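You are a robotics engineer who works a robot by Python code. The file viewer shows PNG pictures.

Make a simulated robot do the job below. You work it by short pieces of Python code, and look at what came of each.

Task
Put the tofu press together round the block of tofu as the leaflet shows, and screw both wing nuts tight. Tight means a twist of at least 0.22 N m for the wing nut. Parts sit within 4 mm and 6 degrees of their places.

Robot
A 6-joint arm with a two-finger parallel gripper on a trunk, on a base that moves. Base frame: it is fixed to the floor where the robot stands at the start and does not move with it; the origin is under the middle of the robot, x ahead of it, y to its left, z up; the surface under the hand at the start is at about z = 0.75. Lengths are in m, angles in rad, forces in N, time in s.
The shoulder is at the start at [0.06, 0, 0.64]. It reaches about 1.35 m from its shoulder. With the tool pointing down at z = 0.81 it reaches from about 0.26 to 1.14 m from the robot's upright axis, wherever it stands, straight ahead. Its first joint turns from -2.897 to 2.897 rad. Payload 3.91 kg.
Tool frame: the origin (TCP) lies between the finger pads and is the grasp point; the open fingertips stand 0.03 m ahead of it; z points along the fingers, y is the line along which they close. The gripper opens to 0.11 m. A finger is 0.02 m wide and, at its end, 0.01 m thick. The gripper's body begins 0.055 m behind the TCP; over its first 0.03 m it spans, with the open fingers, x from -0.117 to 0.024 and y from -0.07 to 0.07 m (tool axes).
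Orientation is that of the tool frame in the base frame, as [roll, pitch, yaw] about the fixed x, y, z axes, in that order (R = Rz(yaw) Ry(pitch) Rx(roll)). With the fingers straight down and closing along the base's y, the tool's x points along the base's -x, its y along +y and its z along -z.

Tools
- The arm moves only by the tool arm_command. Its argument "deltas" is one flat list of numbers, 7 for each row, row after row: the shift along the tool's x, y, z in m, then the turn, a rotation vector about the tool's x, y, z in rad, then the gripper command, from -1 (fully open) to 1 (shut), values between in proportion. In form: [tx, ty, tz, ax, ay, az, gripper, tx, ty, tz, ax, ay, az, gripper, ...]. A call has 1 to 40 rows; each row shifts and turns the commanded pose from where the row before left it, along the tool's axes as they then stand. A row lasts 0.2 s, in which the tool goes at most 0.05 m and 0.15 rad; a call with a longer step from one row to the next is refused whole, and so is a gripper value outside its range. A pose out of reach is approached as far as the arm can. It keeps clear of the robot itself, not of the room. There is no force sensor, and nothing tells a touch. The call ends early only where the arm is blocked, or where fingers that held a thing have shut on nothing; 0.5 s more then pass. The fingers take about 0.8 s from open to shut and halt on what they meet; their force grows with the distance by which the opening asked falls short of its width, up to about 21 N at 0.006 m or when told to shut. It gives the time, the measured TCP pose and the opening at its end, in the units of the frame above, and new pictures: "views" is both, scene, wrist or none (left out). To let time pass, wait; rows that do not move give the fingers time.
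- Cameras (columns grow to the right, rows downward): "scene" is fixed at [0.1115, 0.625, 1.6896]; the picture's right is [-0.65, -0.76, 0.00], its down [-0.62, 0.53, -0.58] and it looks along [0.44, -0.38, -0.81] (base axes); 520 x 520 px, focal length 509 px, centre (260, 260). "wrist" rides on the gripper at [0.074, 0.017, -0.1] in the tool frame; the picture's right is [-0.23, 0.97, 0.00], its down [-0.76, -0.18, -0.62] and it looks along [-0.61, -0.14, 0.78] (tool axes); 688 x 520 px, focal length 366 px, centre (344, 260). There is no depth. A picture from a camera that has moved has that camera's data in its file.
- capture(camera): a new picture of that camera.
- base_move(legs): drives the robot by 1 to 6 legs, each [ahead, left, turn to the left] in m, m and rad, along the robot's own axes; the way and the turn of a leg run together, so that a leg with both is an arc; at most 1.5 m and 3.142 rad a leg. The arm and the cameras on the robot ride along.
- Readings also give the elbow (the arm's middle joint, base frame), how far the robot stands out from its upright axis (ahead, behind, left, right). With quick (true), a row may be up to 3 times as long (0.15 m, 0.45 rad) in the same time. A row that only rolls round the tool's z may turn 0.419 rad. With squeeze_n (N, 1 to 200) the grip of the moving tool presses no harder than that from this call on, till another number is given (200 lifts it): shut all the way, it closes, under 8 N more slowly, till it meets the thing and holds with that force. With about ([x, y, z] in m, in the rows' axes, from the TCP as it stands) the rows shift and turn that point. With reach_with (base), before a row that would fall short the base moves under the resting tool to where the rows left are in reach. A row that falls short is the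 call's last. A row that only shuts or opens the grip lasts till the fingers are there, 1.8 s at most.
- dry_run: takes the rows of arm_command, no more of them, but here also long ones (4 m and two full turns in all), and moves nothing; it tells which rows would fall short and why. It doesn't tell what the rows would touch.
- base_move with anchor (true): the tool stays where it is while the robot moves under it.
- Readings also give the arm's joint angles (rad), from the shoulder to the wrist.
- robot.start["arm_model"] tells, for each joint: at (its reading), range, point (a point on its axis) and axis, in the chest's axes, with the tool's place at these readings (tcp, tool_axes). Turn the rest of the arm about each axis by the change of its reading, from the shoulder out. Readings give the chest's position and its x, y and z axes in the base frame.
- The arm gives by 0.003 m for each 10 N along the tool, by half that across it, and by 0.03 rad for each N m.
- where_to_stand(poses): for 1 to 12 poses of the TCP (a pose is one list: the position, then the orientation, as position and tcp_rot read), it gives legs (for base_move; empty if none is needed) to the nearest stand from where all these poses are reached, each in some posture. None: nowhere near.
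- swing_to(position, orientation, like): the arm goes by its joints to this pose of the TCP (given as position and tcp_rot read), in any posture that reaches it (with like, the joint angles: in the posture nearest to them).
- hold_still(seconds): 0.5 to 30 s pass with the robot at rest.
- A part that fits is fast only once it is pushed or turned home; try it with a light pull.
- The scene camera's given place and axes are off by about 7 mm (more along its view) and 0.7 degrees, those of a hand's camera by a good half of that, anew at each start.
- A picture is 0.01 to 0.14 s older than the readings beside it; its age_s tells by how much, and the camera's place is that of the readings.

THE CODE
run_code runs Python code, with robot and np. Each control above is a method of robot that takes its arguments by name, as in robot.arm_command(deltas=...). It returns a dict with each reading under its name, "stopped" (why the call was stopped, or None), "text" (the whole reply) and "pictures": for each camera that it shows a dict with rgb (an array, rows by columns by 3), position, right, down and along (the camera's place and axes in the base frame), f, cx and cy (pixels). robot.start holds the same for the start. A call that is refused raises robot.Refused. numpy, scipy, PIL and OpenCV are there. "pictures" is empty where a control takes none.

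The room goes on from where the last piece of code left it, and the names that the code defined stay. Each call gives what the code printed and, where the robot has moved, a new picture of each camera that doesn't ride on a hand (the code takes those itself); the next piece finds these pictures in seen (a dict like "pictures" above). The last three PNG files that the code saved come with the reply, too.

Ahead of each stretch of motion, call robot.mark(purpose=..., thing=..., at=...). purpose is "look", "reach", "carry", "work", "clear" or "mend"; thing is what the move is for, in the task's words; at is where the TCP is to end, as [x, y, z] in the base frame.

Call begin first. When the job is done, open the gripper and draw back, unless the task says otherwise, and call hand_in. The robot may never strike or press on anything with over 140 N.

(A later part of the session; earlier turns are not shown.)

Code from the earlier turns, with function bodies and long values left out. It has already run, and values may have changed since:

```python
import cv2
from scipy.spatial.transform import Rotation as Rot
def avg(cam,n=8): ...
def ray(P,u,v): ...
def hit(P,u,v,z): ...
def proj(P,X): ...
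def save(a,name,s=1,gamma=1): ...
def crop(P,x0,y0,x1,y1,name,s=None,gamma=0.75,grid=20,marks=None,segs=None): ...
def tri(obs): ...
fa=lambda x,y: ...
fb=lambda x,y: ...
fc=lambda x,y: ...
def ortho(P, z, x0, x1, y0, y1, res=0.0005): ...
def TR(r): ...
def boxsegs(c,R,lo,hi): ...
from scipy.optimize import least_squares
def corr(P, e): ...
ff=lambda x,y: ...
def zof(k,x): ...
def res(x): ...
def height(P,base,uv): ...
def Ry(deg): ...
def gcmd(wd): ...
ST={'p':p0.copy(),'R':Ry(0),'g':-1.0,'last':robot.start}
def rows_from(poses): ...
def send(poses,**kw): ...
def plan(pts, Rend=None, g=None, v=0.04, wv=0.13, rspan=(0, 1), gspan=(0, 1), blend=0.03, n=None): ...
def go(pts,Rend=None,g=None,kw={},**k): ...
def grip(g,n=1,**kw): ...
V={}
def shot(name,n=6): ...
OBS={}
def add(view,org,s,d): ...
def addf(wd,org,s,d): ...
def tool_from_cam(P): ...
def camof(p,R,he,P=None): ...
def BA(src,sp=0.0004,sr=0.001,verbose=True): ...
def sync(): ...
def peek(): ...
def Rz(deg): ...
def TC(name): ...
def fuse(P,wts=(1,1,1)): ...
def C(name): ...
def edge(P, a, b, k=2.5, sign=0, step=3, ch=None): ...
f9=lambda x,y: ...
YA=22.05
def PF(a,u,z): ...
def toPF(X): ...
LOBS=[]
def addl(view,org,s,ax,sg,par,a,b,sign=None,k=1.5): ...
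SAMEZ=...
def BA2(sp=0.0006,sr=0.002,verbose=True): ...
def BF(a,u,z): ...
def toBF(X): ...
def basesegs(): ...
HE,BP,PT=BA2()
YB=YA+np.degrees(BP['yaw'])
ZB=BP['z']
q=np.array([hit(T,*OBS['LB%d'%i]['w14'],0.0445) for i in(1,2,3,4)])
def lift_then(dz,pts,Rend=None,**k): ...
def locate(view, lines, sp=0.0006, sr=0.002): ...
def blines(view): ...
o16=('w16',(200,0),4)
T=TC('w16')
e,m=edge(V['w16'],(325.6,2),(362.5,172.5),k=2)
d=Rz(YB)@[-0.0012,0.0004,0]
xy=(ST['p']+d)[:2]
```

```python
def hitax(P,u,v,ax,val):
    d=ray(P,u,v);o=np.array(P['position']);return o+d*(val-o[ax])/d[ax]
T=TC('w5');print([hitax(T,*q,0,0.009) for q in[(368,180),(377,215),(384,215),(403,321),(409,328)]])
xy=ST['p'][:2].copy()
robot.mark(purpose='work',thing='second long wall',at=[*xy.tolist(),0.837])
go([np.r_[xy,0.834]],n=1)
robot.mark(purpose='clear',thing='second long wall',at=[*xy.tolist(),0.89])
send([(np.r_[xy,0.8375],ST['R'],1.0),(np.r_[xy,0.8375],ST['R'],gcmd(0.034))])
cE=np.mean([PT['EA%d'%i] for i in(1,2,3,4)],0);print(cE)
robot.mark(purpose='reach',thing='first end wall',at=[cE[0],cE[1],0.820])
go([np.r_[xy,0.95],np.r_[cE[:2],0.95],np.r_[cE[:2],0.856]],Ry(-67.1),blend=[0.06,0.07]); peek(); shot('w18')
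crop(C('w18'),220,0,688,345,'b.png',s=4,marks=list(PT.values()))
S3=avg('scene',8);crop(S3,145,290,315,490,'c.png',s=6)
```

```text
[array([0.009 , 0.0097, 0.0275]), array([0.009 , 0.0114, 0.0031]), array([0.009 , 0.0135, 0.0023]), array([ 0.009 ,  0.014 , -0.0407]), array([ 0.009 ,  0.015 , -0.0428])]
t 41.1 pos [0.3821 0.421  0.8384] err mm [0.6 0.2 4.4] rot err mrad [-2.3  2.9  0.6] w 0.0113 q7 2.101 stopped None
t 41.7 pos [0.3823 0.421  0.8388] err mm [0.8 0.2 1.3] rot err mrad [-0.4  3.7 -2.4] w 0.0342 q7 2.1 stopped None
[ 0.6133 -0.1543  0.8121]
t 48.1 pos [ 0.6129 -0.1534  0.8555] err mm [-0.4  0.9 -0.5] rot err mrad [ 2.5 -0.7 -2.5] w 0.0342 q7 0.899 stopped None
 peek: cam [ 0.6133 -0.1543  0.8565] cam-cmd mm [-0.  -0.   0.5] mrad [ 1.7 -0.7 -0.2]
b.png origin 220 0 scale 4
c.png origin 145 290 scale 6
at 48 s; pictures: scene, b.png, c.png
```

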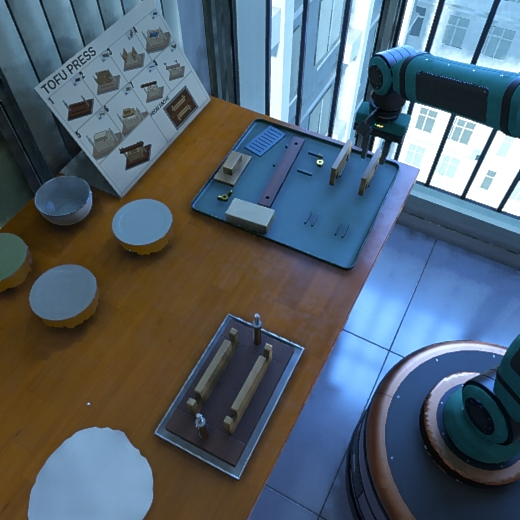

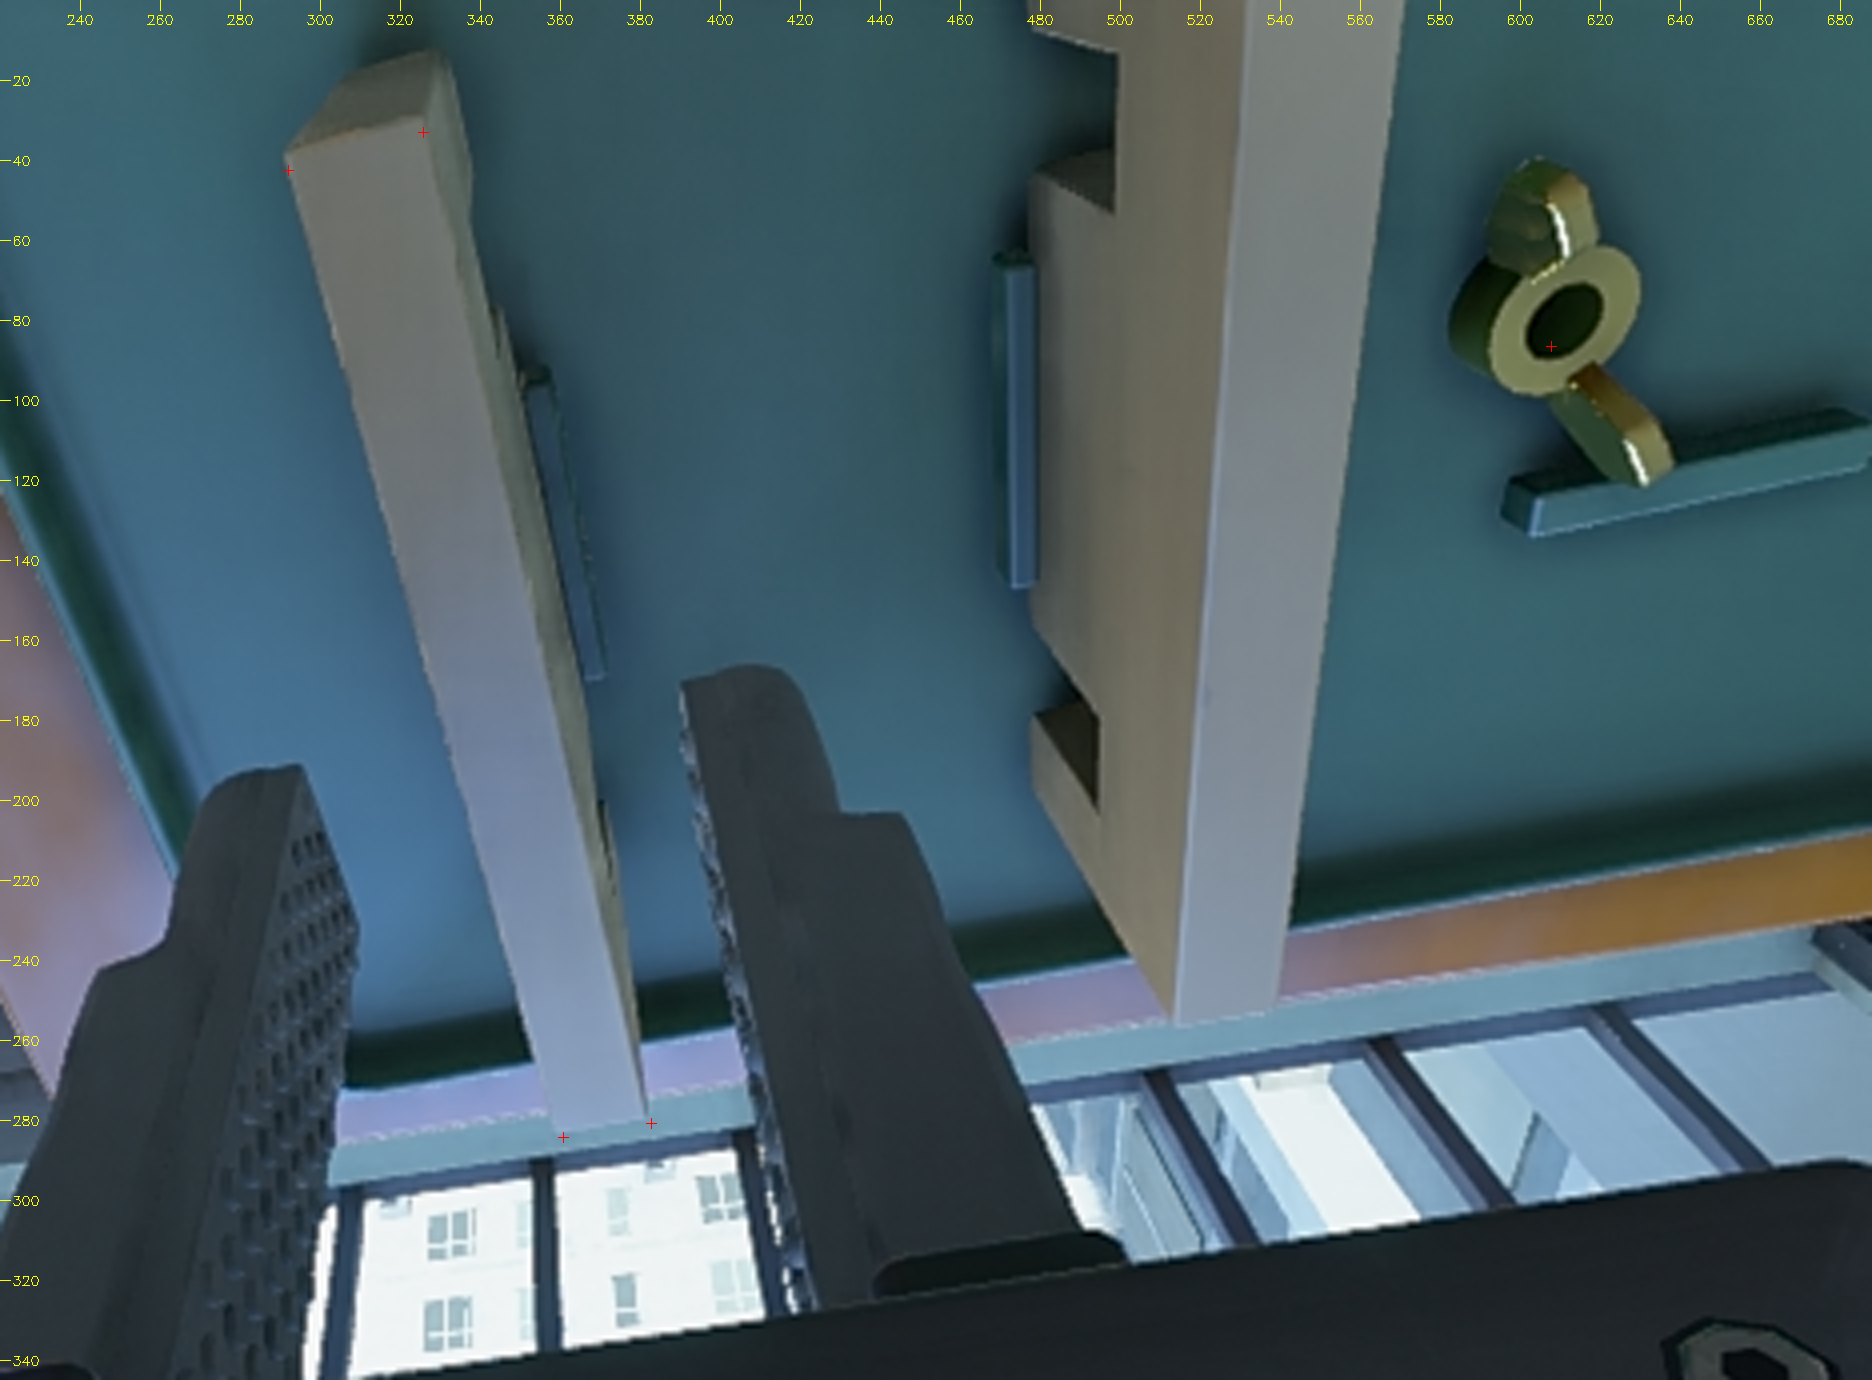

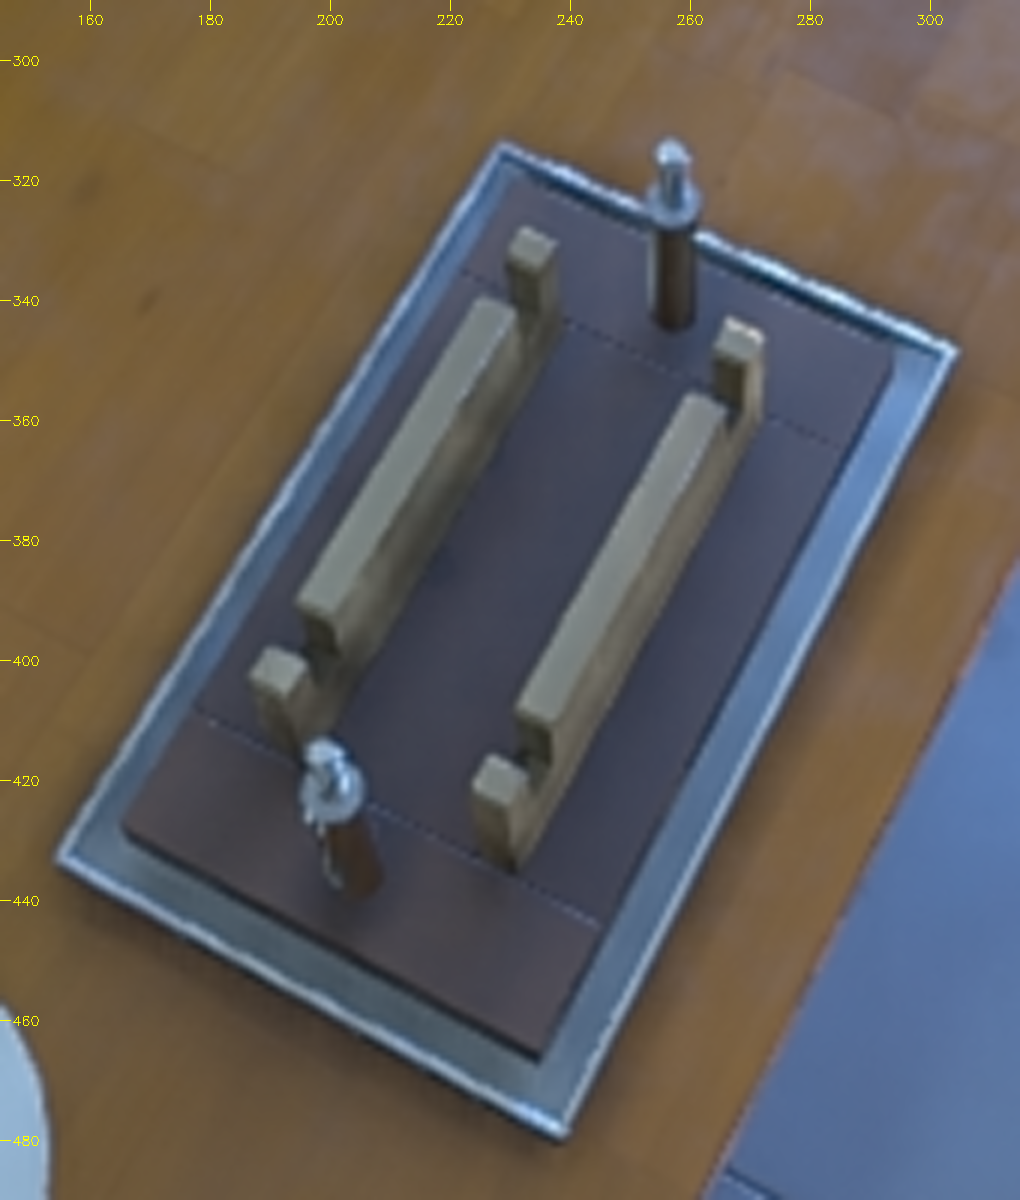

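```python
add('w18',(220,0),4,{'EA2':(285,156),'EA1':(423,115),'EA3':(555,1133),'EA4':(646,1118),'nut2':(1565,321)})
HE,BP,PT=BA2()
for k in('nut2','nut1','EA1','EA2','EA3','EA4','barh1','barh2','EBb1','LB1'):print(k,PT[k])
OB=PF(BP['a'],BP['u'],0.0);YB=YA+np.degrees(BP['yaw']);ZB=BP['z']
p,R=V['w18']['pose'];P=C('w18');T=TC('w18');f18=lambda x,y:(220+x/4,y/4)
zt=p[2]-PT['EA1'][2]
q=np.array([hit(T,*OBS['EA%d'%i]['w18'],zt) for i in(1,2,3,4)]);print(q,q.mean(0))
e3,e4=hit(T,*f18(1174,1027),zt),hit(T,*f18(1277,1010),zt);print(e3,e4,hit(T,*f18(1246,3),zt),hit(T,*f18(1405,3),zt))
for nm,uv in dict(n1a=(1117,52),n1b=(1115,215),n2a=(1098,712),n2b=(1098,813),b1=(1031,30),b2=(1030,177),b3=(1031,622),b4=(1031,715),b5=(1031,785)).items(): print(nm,hitax(T,*f18(*uv),1,e3[1]))
print(hit(P,*f18(1174,1027),PT['EA1'][2]),hit(P,*f18(1277,1010),PT['EA1'][2]),PT['EB1'],PT['EB2'])
```

```text
cost 83.35834302077137 233 
he [-0.82   -0.2531  8.0439 -4.9142 -3.244  -0.1502  9.6252  0.7381] 
sd [0.2878 0.2534 0.6671 1.5412 1.8607 1.5312 0.1062 0.1915]
['w0', 'w1', 'w10', 'w11', 'w14', 'w16', 'w18', 'w2', 'w3', 'w5', 'w9']
[[-0.0937 -0.2515 -0.3171  0.1257 -0.4021  0.4204]
 [-0.0274  0.1894 -0.2246  0.1376  3.0023 -0.1677]
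 [-0.3512  0.2022 -0.1974 -0.6259 -0.3201  0.4641]
 [ 0.2123 -0.1802  0.3034 -0.7603  0.3236  0.4027]
 [-0.0359  0.0655  0.841  -0.5964  1.7164  0.7378]
 [ 0.1188  0.272  -0.17    0.9956 -0.3538 -0.6757]
 [ 0.1993 -0.3199 -0.2623 -0.5215  0.3387  1.3517]
 [ 0.1809  0.4692  0.3616  0.172   0.3235 -0.31  ]
 [ 0.321   0.0481 -0.1161 -0.4573 -2.058  -2.1347]
 [-0.6331 -0.1743 -0.0662  1.1004 -1.3816 -0.306 ]
 [ 0.0028 -0.2957  0.0727 -0.4313 -0.1948 -0.2232]]
['a', 'u', 'yaw', 'z', 'gi', 'go', 'bw', 'gl'] [-0.002  -0.0082  0.0011  0.771   0.0281  0.0422  0.0704  0.082 ] [0.0004 0.0008 0.0022 0.0018 0.0003 0.0004 0.0006 0.0007]
nut2 [ 0.7302 -0.1044  0.7631]
nut1 [0.7958 0.1497 0.763 ]
EA1 [ 0.597  -0.1005  0.8129]
EA2 [ 0.5864 -0.1052  0.8129]
EA3 [ 0.6285 -0.2058  0.813 ]
EA4 [ 0.6391 -0.2015  0.8129]
barh1 [0.7284 0.0781 0.7623]
barh2 [ 0.8206 -0.1042  0.7624]
EBb1 [ 0.6666 -0.0735  0.7525]
LB1 [0.5995 0.0878 0.8167]
[[ 0.0559  0.0059  0.0428]
 [ 0.0557 -0.0056  0.0428]
 [-0.0534 -0.0063  0.0428]
 [-0.0535  0.0053  0.0428]] [ 0.0012 -0.0002  0.0428]
[-0.0534  0.0686  0.0428] [-0.0536  0.0803  0.0428] [0.0485 0.0688 0.0428] [0.0457 0.0805 0.0428]
n1a [0.0429 0.0686 0.0717]
n1b [0.0291 0.0686 0.0711]
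n2a [-0.0269  0.0686  0.0728]
n2b [-0.0409  0.0686  0.0719]
b1 [0.0425 0.0686 0.1003]
b2 [0.028  0.0686 0.1011]
b3 [-0.0276  0.0686  0.1021]
b4 [-0.0423  0.0686  0.1025]
b5 [-0.0543  0.0686  0.1028]
[ 0.6974 -0.1768  0.8129] [ 0.7081 -0.1724  0.8129] [ 0.6659 -0.0718  0.813 ] [ 0.6554 -0.0764  0.8129]
at 48 s; pictures: none, as the robot has not moved
```

```python
d=ST['R']@np.r_[q.mean(0)[:2],0]; xy=ST['p'][:2]+d[:2]
go([np.r_[xy,0.821]],v=0.02); peek()
grip(1.0,2); shot('w19',4)
robot.mark(purpose='carry',thing='first end wall',at=BF(0,0.062,0.839).tolist())
r=lift_then([0.002,0.005,0.009],[np.r_[xy,0.975],BF(0,0.062,0.975),BF(0,0.062,0.912)],Ry(YB),blend=[0.09,0.04],v=0.038,rspan=(0.12,0.88))
peek(); shot('w20')
crop(C('w20'),100,0,550,345,'b.png',s=4);crop(C('w20'),0,0,688,380,'a.png',s=2,segs=basesegs())
```

```text
t 49.1 pos [ 0.6117 -0.1534  0.8214] err mm [-0.9 -0.1  0.4] rot err mrad [ 2.5 -0.7 -2.5] w 0.0342 q7 0.899 stopped None
 peek: cam [ 0.613  -0.1538  0.8221] cam-cmd mm [ 0.4 -0.5  1.1] mrad [ 1.7  1.3 -0.4]
t 49.8 pos [ 0.6118 -0.1532  0.8211] err mm [-0.8  0.1  0.1] rot err mrad [ 3.5  2.1 -2.5] w 0.0112 q7 0.899 stopped None
t 57.3 pos [0.3939 0.4921 0.9123] err mm [2.1 1.  0.3] rot err mrad [-1.3  1.6  0.7] w 0.0112 q7 0.592 stopped None
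 peek: cam [0.3944 0.4913 0.9117] cam-cmd mm [ 2.6  0.2 -0.3] mrad [-2.   1.4  0.7]
b.png origin 100 0 scale 4
a.png origin 0 0 scale 2
at 57 s; pictures: scene, b.png, a.png
```

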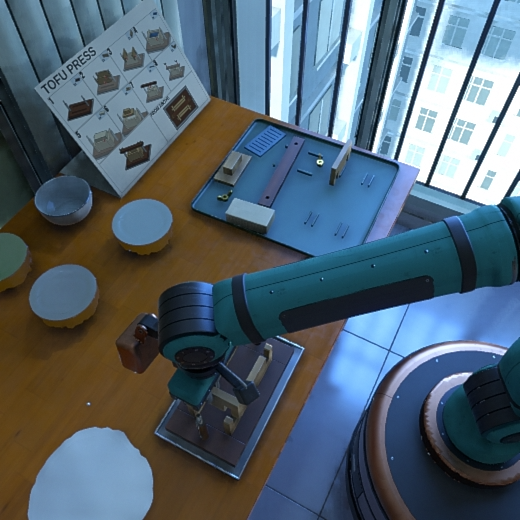

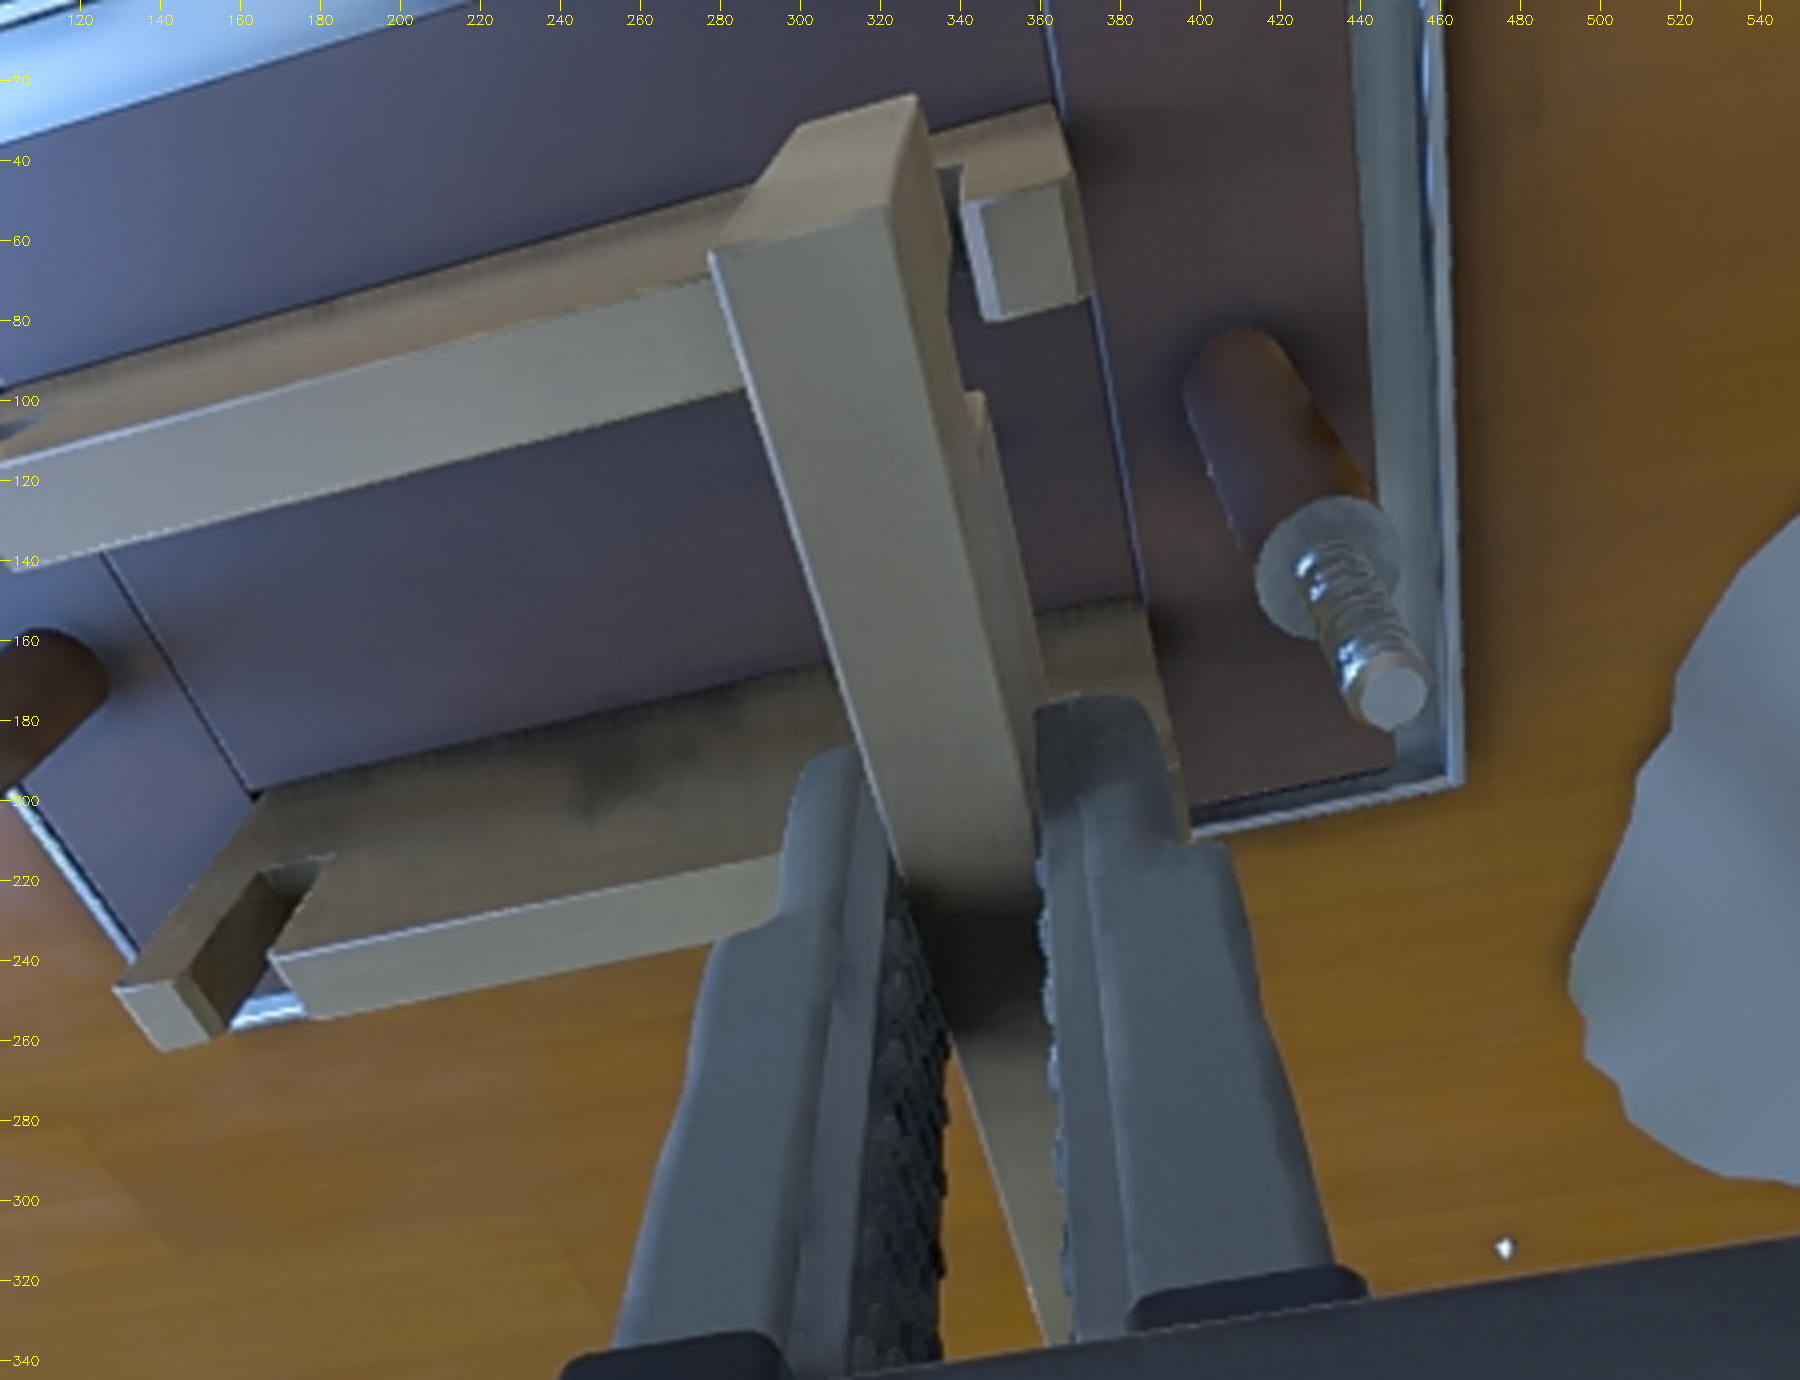

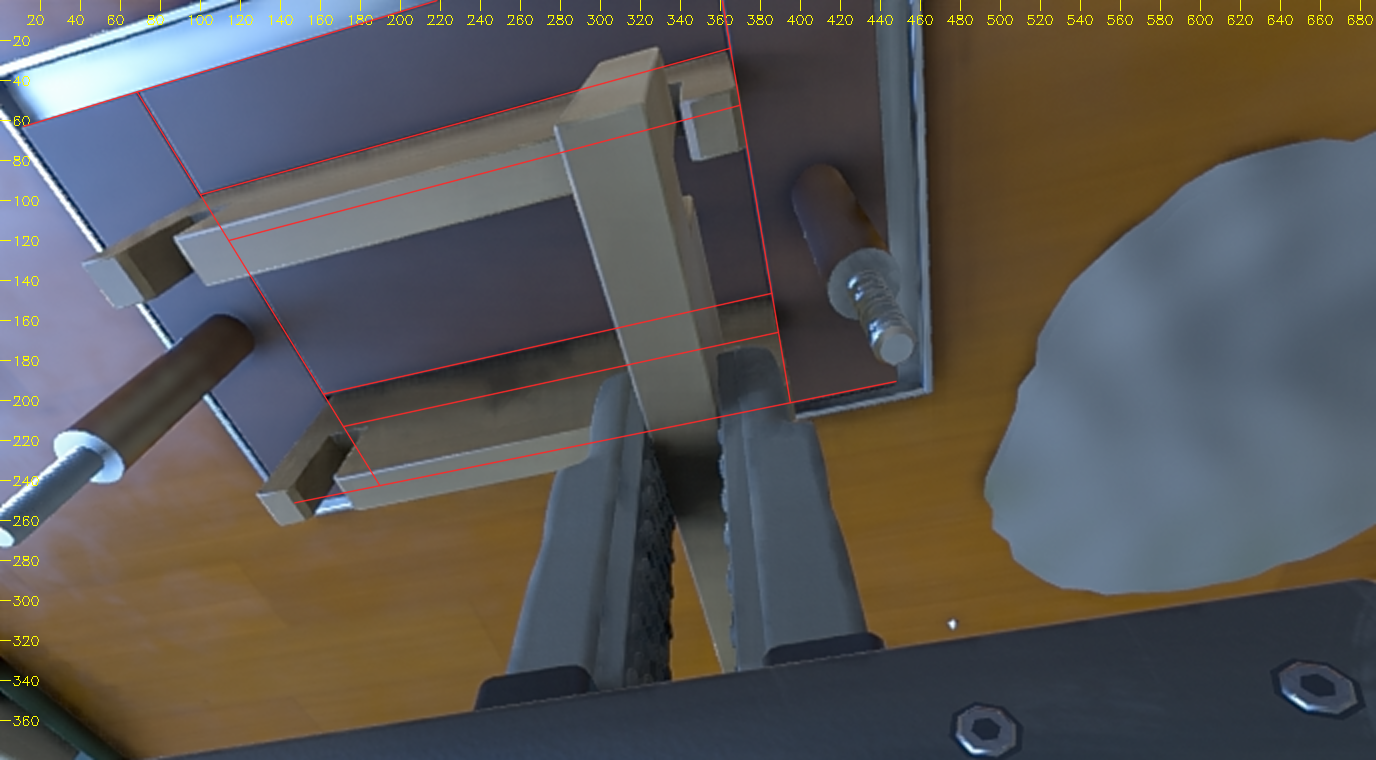

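```python
o20=('w20',(100,0),4);f20=lambda x,y:(100+x/4,y/4)
addl(*o20,0,-1,'bw',(4,144),(470,3),-1 if 0 else 1);addl(*o20,1,1,'gl',(1045,5),(1143,590));addl(*o20,1,-1,'gl',(104,553),(252,792));addl(*o20,0,1,'bw',(1192,804),(1392,766))
HE,BP,PT=BA2();OB=PF(BP['a'],BP['u'],0.0);YB=YA+np.degrees(BP['yaw']);ZB=BP['z'];ZW=ZB+0.0595
p,R=V['w20']['pose'];P=C('w20');T=TC('w20')
print('TCP in BF',toBF(p),'x',Rz(YB).T@R[:,0],'z',Rz(YB).T@R[:,2])
for nm,uv in dict(ear1=(977,201),ear2=(1000,321),ear3=(1076,302),ear4=(1057,180),nin1=(745,386),nin2=(14,572),nout1=(708,276),nout2=(3,467),fin1=(272,957),fin2=(778,854),fout1=(313,1021),fout2=(712,938),fe1=(115,991),fe2=(163,1053)).items(): print(nm,toBF(hit(P,*f20(*uv),ZW)))
print('held',hit(T,*f20(708,253),0.008),hit(T,*f20(887,205),0.008),hit(T,*f20(797,127),0.068),hit(T,*f20(917,93),0.068))
def onplaneBF(P,uv,ax,val):
    o=toBF(P['position']);d=Rz(YB).T@ray(P,*uv);return o+d*(val-o[ax])/d[ax]
print('collar',onplaneBF(P,f20(1328,567),0,0),'top',onplaneBF(P,f20(1394,698),0,0),'other collar',onplaneBF(P,(44.5,228),0,0))
```

```text
w20 bw -1 [-0.09 -0.3  -0.14 -0.47] 0.03
cost 84.51506699334497 241 
he [-0.7708 -0.2451  8.0312 -4.8648 -3.5448 -0.282   9.626   0.7426] 
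sd [0.274  0.2381 0.6081 1.4824 1.7722 1.4997 0.1045 0.1771]
['w0', 'w1', 'w10', 'w11', 'w14', 'w16', 'w18', 'w2', 'w20', 'w3', 'w5', 'w9']
[[-0.0728 -0.2239 -0.3298  0.2439 -0.3909  0.4397]
 [-0.0133  0.1974 -0.2268  0.1641  2.9392 -0.1502]
 [-0.39    0.1382 -0.3009 -0.6273 -0.4017  0.3701]
 [ 0.1597 -0.244   0.2742 -0.7881  0.2792  0.2753]
 [-0.043   0.0609  0.8328 -0.5929  1.6842  0.7623]
 [ 0.2424  0.3143 -0.1883  1.026  -0.5132 -0.7687]
 [ 0.1874 -0.3485 -0.2614 -0.5452  0.3567  1.3499]
 [ 0.1791  0.4673  0.3678  0.1596  0.288  -0.3133]
 [-0.0677 -0.0062  0.1886 -0.5507 -0.2706  0.3657]
 [ 0.3017  0.0452 -0.1153 -0.4597 -2.0904 -2.1563]
 [-0.6305 -0.1745 -0.0568  1.0757 -1.4281 -0.3069]
 [ 0.034  -0.1961  0.0228 -0.1744 -0.195  -0.2811]]
['a', 'u', 'yaw', 'z', 'gi', 'go', 'bw', 'gl'] [-0.0019 -0.0079  0.0008  0.7716  0.028   0.042   0.0702  0.0817] [0.0003 0.0005 0.0021 0.0013 0.0002 0.0003 0.0004 0.0005]
TCP in BF [0.0014 0.0616 0.9122] x [-1.     -0.0011  0.0013] z [-0.0013 -0.0013 -1.    ]
ear1 [-0.0416  0.0702  0.8311]
ear2 [-0.0297  0.07    0.8311]
ear3 [-0.0297  0.0785  0.8311]
ear4 [-0.0415  0.0788  0.8311]
nin1 [-0.0297  0.0405  0.8311]
nin2 [-0.0297 -0.0535  0.8311]
nout1 [-0.0413  0.0403  0.8311]
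nout2 [-0.041  -0.0469  0.8311]
fin1 [ 0.0296 -0.0529  0.8311]
fin2 [0.0297 0.025  0.8311]
fout1 [ 0.0419 -0.0531  0.8311]
fout2 [0.0411 0.0113 0.8311]
fe1 [ 0.03   -0.0791  0.8311]
fe2 [ 0.0423 -0.0789  0.8311]
held [ 0.0551 -0.0054  0.008 ] [0.0551 0.0062 0.008 ] [ 0.0548 -0.0058  0.068 ] [0.0548 0.0059 0.068 ]
collar [0.     0.1007 0.8456] top [0.     0.1008 0.8786] other collar [ 0.     -0.1014  0.8461]
at 57 s; pictures: none, as the robot has not moved
```

```python
def autolines(view,spec,k=3):
    # spec: (axis,value,z,from,to,sign)
    out=[]
    for it in range(1):
        P=C(view)
        for ax,val,z,t0,t1,sg in spec:
            A=BF(val,t0,z) if ax==0 else BF(t0,val,z);B=BF(val,t1,z) if ax==0 else BF(t1,val,z)
            e,m=edge(P,proj(P,A),proj(P,B),k=k,sign=sg); out+=[(ax,val,z,e[0]),(ax,val,z,e[1])]
    return out
def meas(view,spec,k=3):
    L=autolines(view,spec,k);P=C(view)
    for i in range(0,len(L),2): print('  ',L[i][:2],[toBF(hit(P,*l[3],l[2]))[l[0]].round(4).item() for l in L[i:i+2]])
xy=(ST['p']+Rz(YB)@[-0.0012,0.0002,0])[:2]
go([np.r_[xy,0.904],np.r_[xy,0.874]],v=0.008,blend=0.003); peek(); shot('w21')
crop(C('w21'),50,0,550,345,'b.png',s=3);crop(C('w21'),0,0,688,380,'a.png',s=2,segs=basesegs())
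```

```text
t 59.1 pos [0.3918 0.4921 0.8735] err mm [ 1.1  1.2 -0.5] rot err mrad [-1.3  1.6  0.7] w 0.0112 q7 0.593 stopped None
 peek: cam [0.3917 0.4906 0.8747] cam-cmd mm [ 1.  -0.3  0.7] mrad [-0.2  1.3 -0. ]
b.png origin 50 0 scale 3
a.png origin 0 0 scale 2
at 59 s; pictures: scene, b.png, a.png
```

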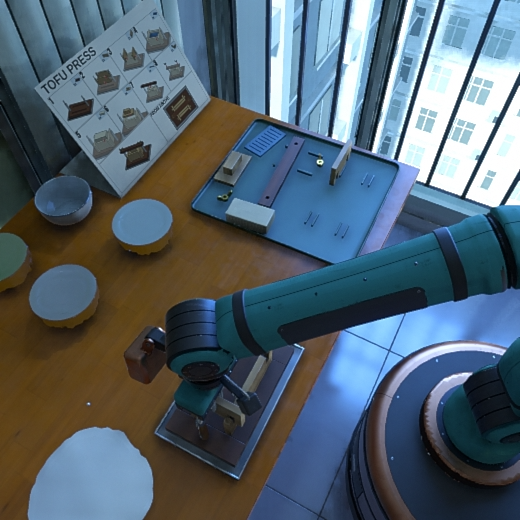

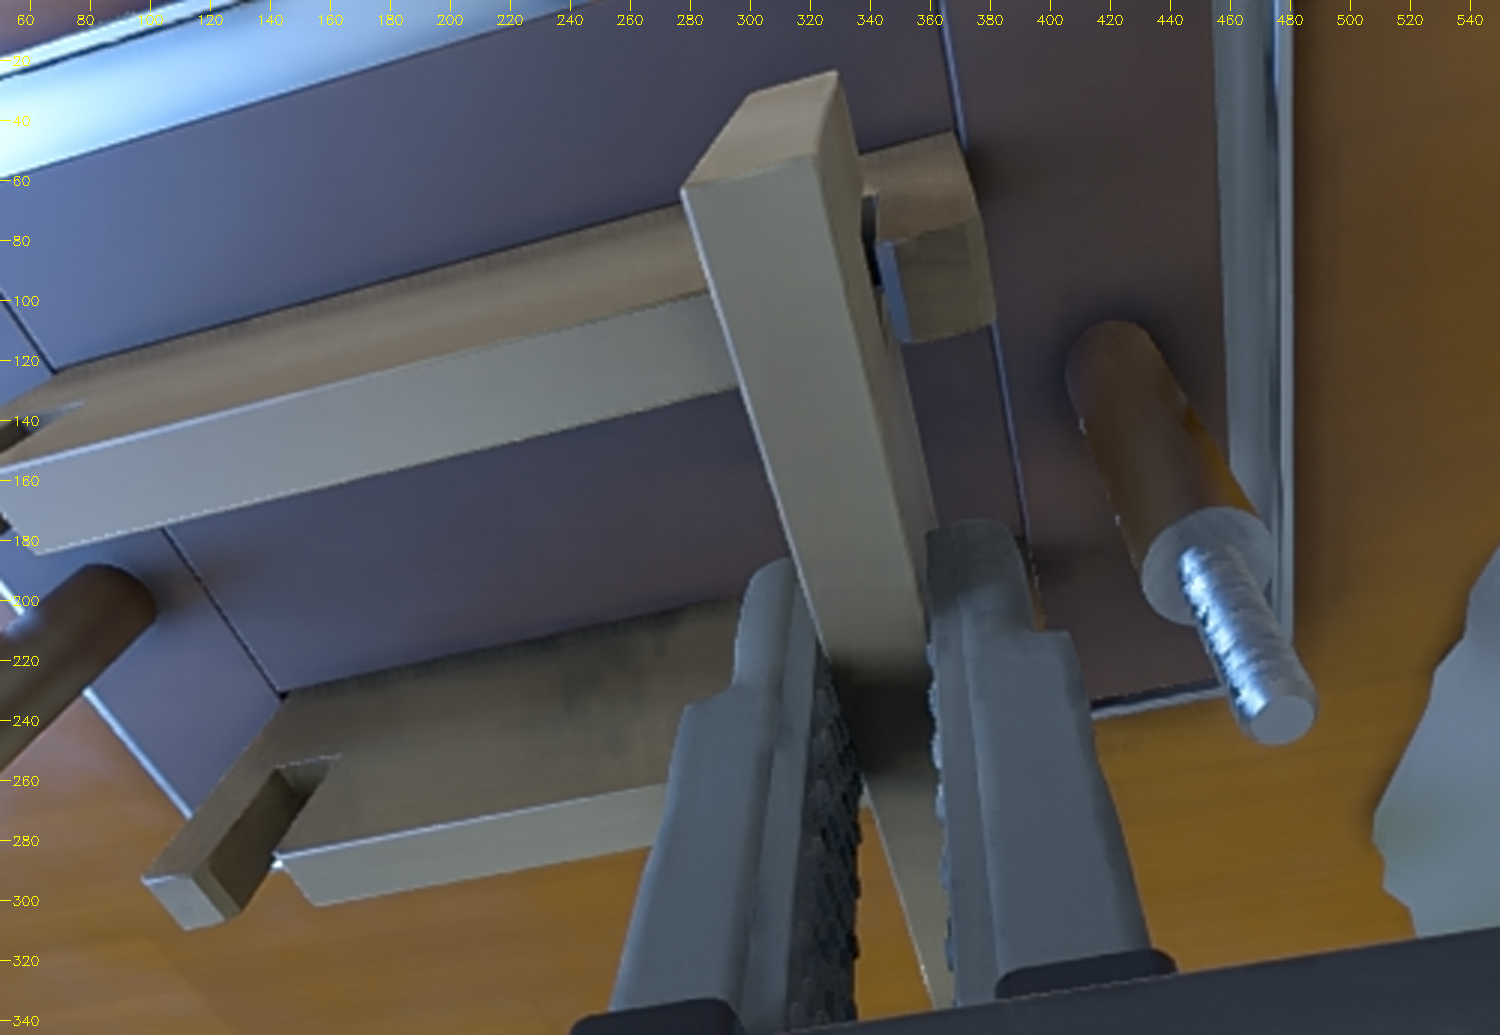

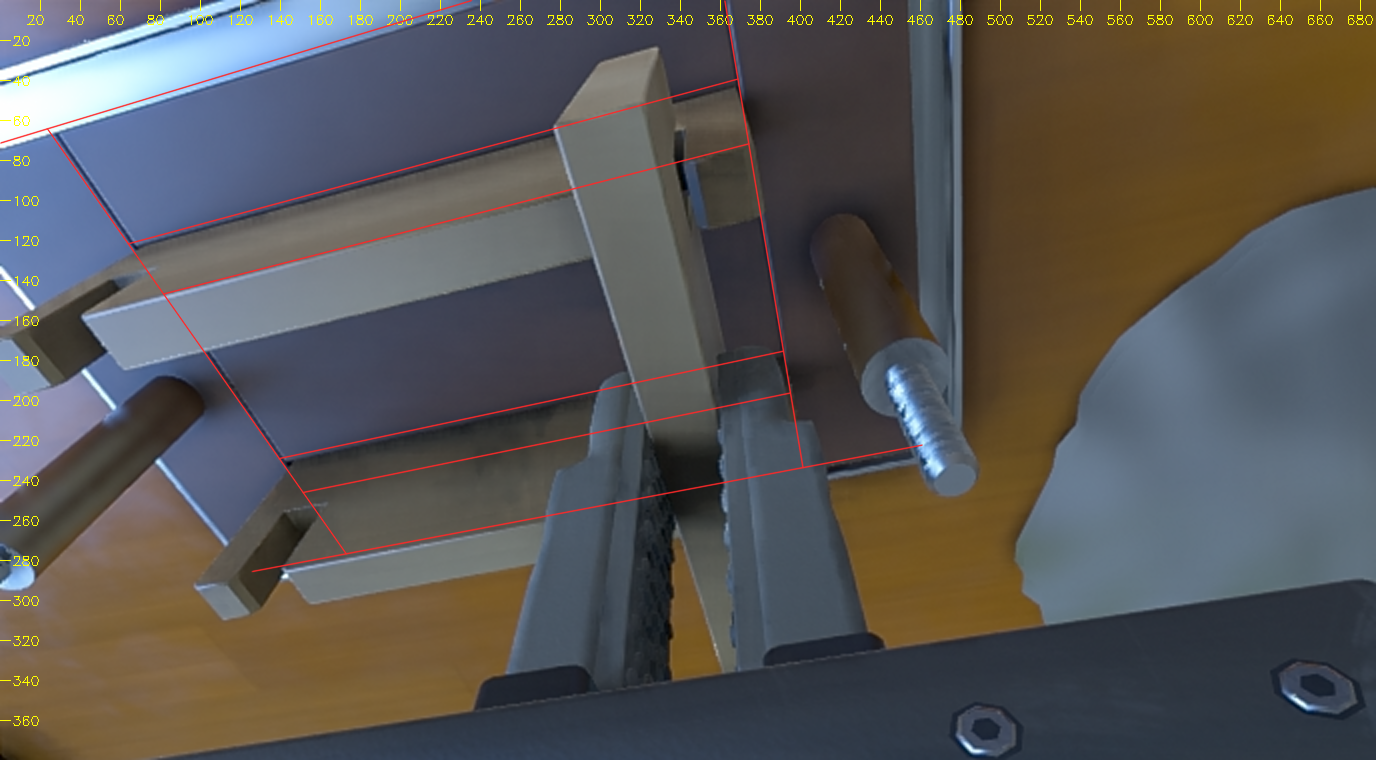

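```python
o21=('w21',(50,0),3);f21=lambda x,y:(50+x/3,y/3)
addl(*o21,0,-1,'bw',(4,177),(575,4),1);addl(*o21,1,1,'gl',(942,5),(1027,530));addl(*o21,1,-1,'gl',(3,299),(281,692));addl(*o21,0,1,'bw',(1094,699),(1220,676))
add('w20',(100,0),4,{'post2':(1394,698),'col2':(1328,567),'fin1':(272,957),'fout1':(313,1021),'nin2':(14,572),'ear2':(1000,321),'ear1':(977,201),'fe2':(163,1053)})
add('w21',(50,0),3,{'post2':(1283,718),'col2':(1207,566),'fin1':(275,856),'fout1':(318,907),'nin2':(38,555),'ear2':(914,343),'ear1':(893,241),'fe2':(187,931)})
SAMEZ.append(['fin1','fout1','nin2','ear2','ear1','fe2'])
HE,BP,PT=BA2(verbose=False);OB=PF(BP['a'],BP['u'],0.0);YB=YA+np.degrees(BP['yaw']);ZB=BP['z'];ZW=PT['fin1'][2];print(HE,BP)
for k in['post2','col2','fin1','fout1','nin2','ear2','ear1','fe2']: print(k,toBF(PT[k]))
p,R=V['w21']['pose'];print('TCP in BF',toBF(p),'x',Rz(YB).T@R[:,0],'z',Rz(YB).T@R[:,2],'wall bottom centre',toBF(p+R@[0,0,0.068]))
meas('w21',[(0,-0.0297,ZW,-0.045,0.04,0),(0,0.0417,ZW,-0.045,0.01,0)])
```

```text
w21 bw -1 [-0.   -0.02  0.17  0.56] 0.03
[-0.0007 -0.0003  0.0077 -0.0052 -0.0038 -0.0002] {'a': np.float64(-0.0017494902236924567), 'u': np.float64(-0.007493016869463498), 'yaw': np.float64(0.0005593096077610089), 'z': np.float64(0.7725430200334229), 'gi': np.float64(0.027886223493448378), 'go': np.float64(0.04186945008925365), 'bw': np.float64(0.0699227834022989), 'gl': np.float64(0.08137515391120761)}
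post2 [0.0008 0.1008 0.8775]
col2 [-0.0001  0.1003  0.8463]
fin1 [ 0.0298 -0.0545  0.83  ]
fout1 [ 0.0424 -0.0543  0.83  ]
nin2 [-0.0291 -0.0546  0.8301]
ear2 [-0.0293  0.0699  0.83  ]
ear1 [-0.0411  0.07    0.83  ]
fe2 [ 0.0427 -0.0807  0.83  ]
TCP in BF [-0.0016  0.0609  0.8743] x [-1.     -0.003   0.0011] z [-0.0011 -0.0007 -1.    ] wall bottom centre [-0.0017  0.0609  0.8063]
   (0, -0.0297) [-0.0288, -0.029]
   (0, 0.0417) [0.0422, 0.0419]
at 59 s; pictures: none, as the robot has not moved
```

```python
xy=(ST['p']+Rz(YB)@[0.0018,0.0006,0])[:2]
go([np.r_[xy,0.8715]],n=2); peek(); shot('w22')
from scipy.ndimage import gaussian_filter
def track(v0,v1,uv,X,h=9):
    # follow the patch round uv from view v0 to v1
    g0=np.sqrt(V[v0]['rgb']).astype(np.float32);g1=np.sqrt(V[v1]['rgb']).astype(np.float32)
    pr=proj(C(v1),X)+(np.array(uv)-proj(C(v0),X));s=4;m=8
    def patch(g,c,hh):
        o=np.arange(-hh*s,hh*s+1)/s;U,W_=np.meshgrid(c[0]-.5+o,c[1]-.5+o);return cv2.remap(g,U.astype(np.float32),W_.astype(np.float32),cv2.INTER_CUBIC,borderMode=cv2.BORDER_REPLICATE)
    r=cv2.matchTemplate(patch(g1,pr,h+m),patch(g0,uv,h),cv2.TM_CCOEFF_NORMED);j,i=np.unravel_index(r.argmax(),r.shape)
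    return pr+np.array([i,j])/s-m,r.max()
def reloc(v0,v1,names):
    L=[]
    for k in names:
        uv,sc=track(v0,v1,OBS[k][v0],PT[k]);b=toBF(hit(C(v0),*OBS[k][v0],PT[k][2]))
        if sc>0.85:L+=[(0,b[0],b[2],uv),(1,b[1],b[2],uv)]
    return locate(v1,L,sp=0.001)
p,R=reloc('w21','w22',['fin1','fout1','nin2','ear2','fe2','post2'])
```

```text
t 60.0 pos [0.3916 0.4917 0.8725] err mm [-0.5 -0.4  1. ] rot err mrad [-1.3  1.6  0.7] w 0.0112 q7 0.593 stopped None
 peek: cam [0.3933 0.4915 0.8726] cam-cmd mm [ 1.2 -0.6  1.1] mrad [-0.3  1.7  0.2]
w22 corr [ 0.0848 -0.0434 -0.2755  0.6609  2.3151 -2.3902] res [ 0.3  -0.06  0.15  0.01 -1.09  0.04  0.07  0.07 -0.17 -0.07]
 TCP in BF [0.0004 0.0617 0.8719] tool x in BF [-1.      0.0016  0.0031] z [-0.0031  0.0014 -1.    ]
at 60 s; pictures: scene
```

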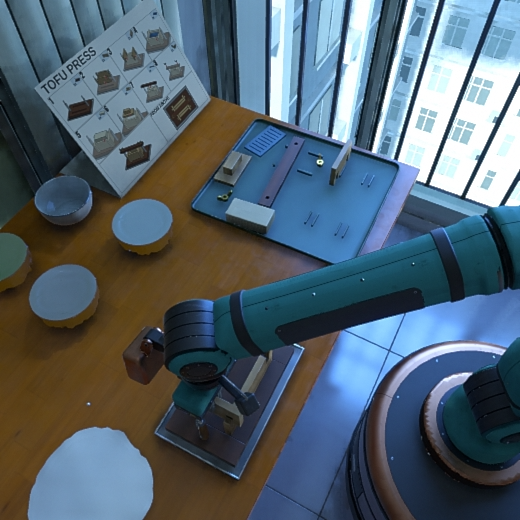

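```python
def zact():
    P=robot.capture(camera='wrist')['pictures']['wrist'];return (tool_from_cam(P)[0][2]+ST['last']['position'][2])/2
go([np.r_[xy,0.863]],v=0.004); z=zact();print(z)
if z<0.8655:
    go([np.r_[xy,0.837]],v=0.007); print(zact())
shot('w23');crop(C('w23'),0,0,688,380,'a.png',s=2,segs=basesegs())
```

```text
t 61.1 pos [0.3927 0.4929 0.8628] err mm [ 0.6  0.8 -0.2] rot err mrad [-1.3  1.6  0.7] w 0.0112 q7 0.592 stopped None
0.8636812079547956
t 62.5 pos [0.3918 0.4915 0.8406] err mm [-0.3 -0.6  3.6] rot err mrad [-1.3  1.6  0.7] w 0.0112 q7 0.59 stopped None
0.8414053183079868
a.png origin 0 0 scale 2
at 63 s; pictures: scene, a.png
```

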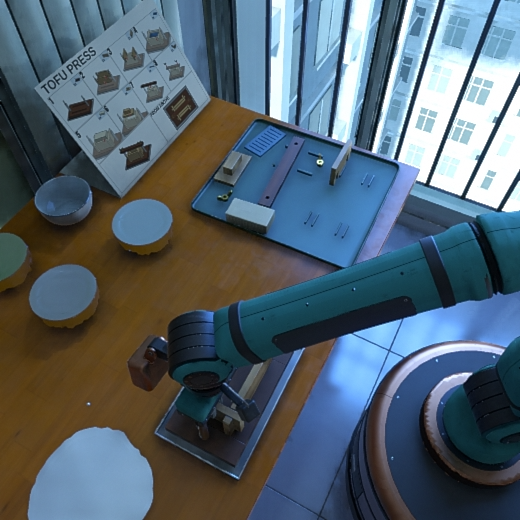

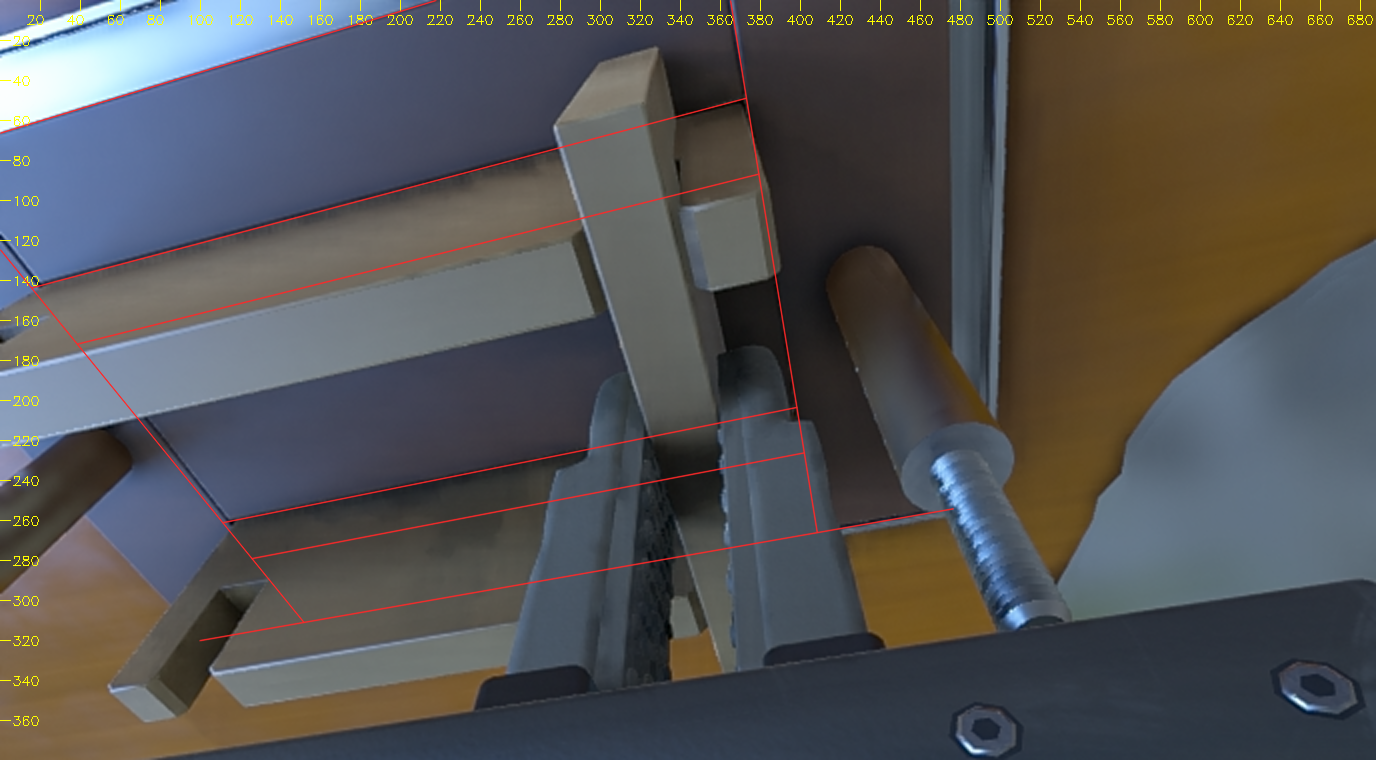

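```python
robot.mark(purpose='clear',thing='first end wall',at=[*xy.tolist(),0.92])
send([(np.r_[xy,0.8405],ST['R'],1.0),(np.r_[xy,0.8405],ST['R'],gcmd(0.022))])
cE=np.array([0.6817,-0.1243])
robot.mark(purpose='reach',thing='second end wall',at=[cE[0],cE[1],0.821])
go([np.r_[xy,0.96],np.r_[cE,0.95],np.r_[cE,0.821]],Ry(-67.3),gcmd(0.034),blend=[0.05,0.08],rspan=(0.1,0.85),gspan=(0.3,0.32)); peek(); shot('w24')
crop(C('w24'),220,0,688,345,'b.png',s=4,marks=[PT['nut2'],PT['barh2']])
S3=avg('scene',8);crop(S3,145,290,315,490,'c.png',s=6)
```

```text
t 63.2 pos [0.3926 0.4912 0.8407] err mm [ 0.5 -0.9  0.2] rot err mrad [-2.1  3.5  0.7] w 0.0222 q7 0.59 stopped None
t 70.4 pos [ 0.6824 -0.1233  0.8214] err mm [0.7 1.  0.4] rot err mrad [-0.2  0.5  3. ] w 0.0341 q7 0.976 stopped None
 peek: cam [ 0.6829 -0.1252  0.822 ] cam-cmd mm [ 1.2 -0.9  1. ] mrad [-1.6 -1.1  6.4]
b.png origin 220 0 scale 4
c.png origin 145 290 scale 6
at 70 s; pictures: scene, b.png, c.png
```

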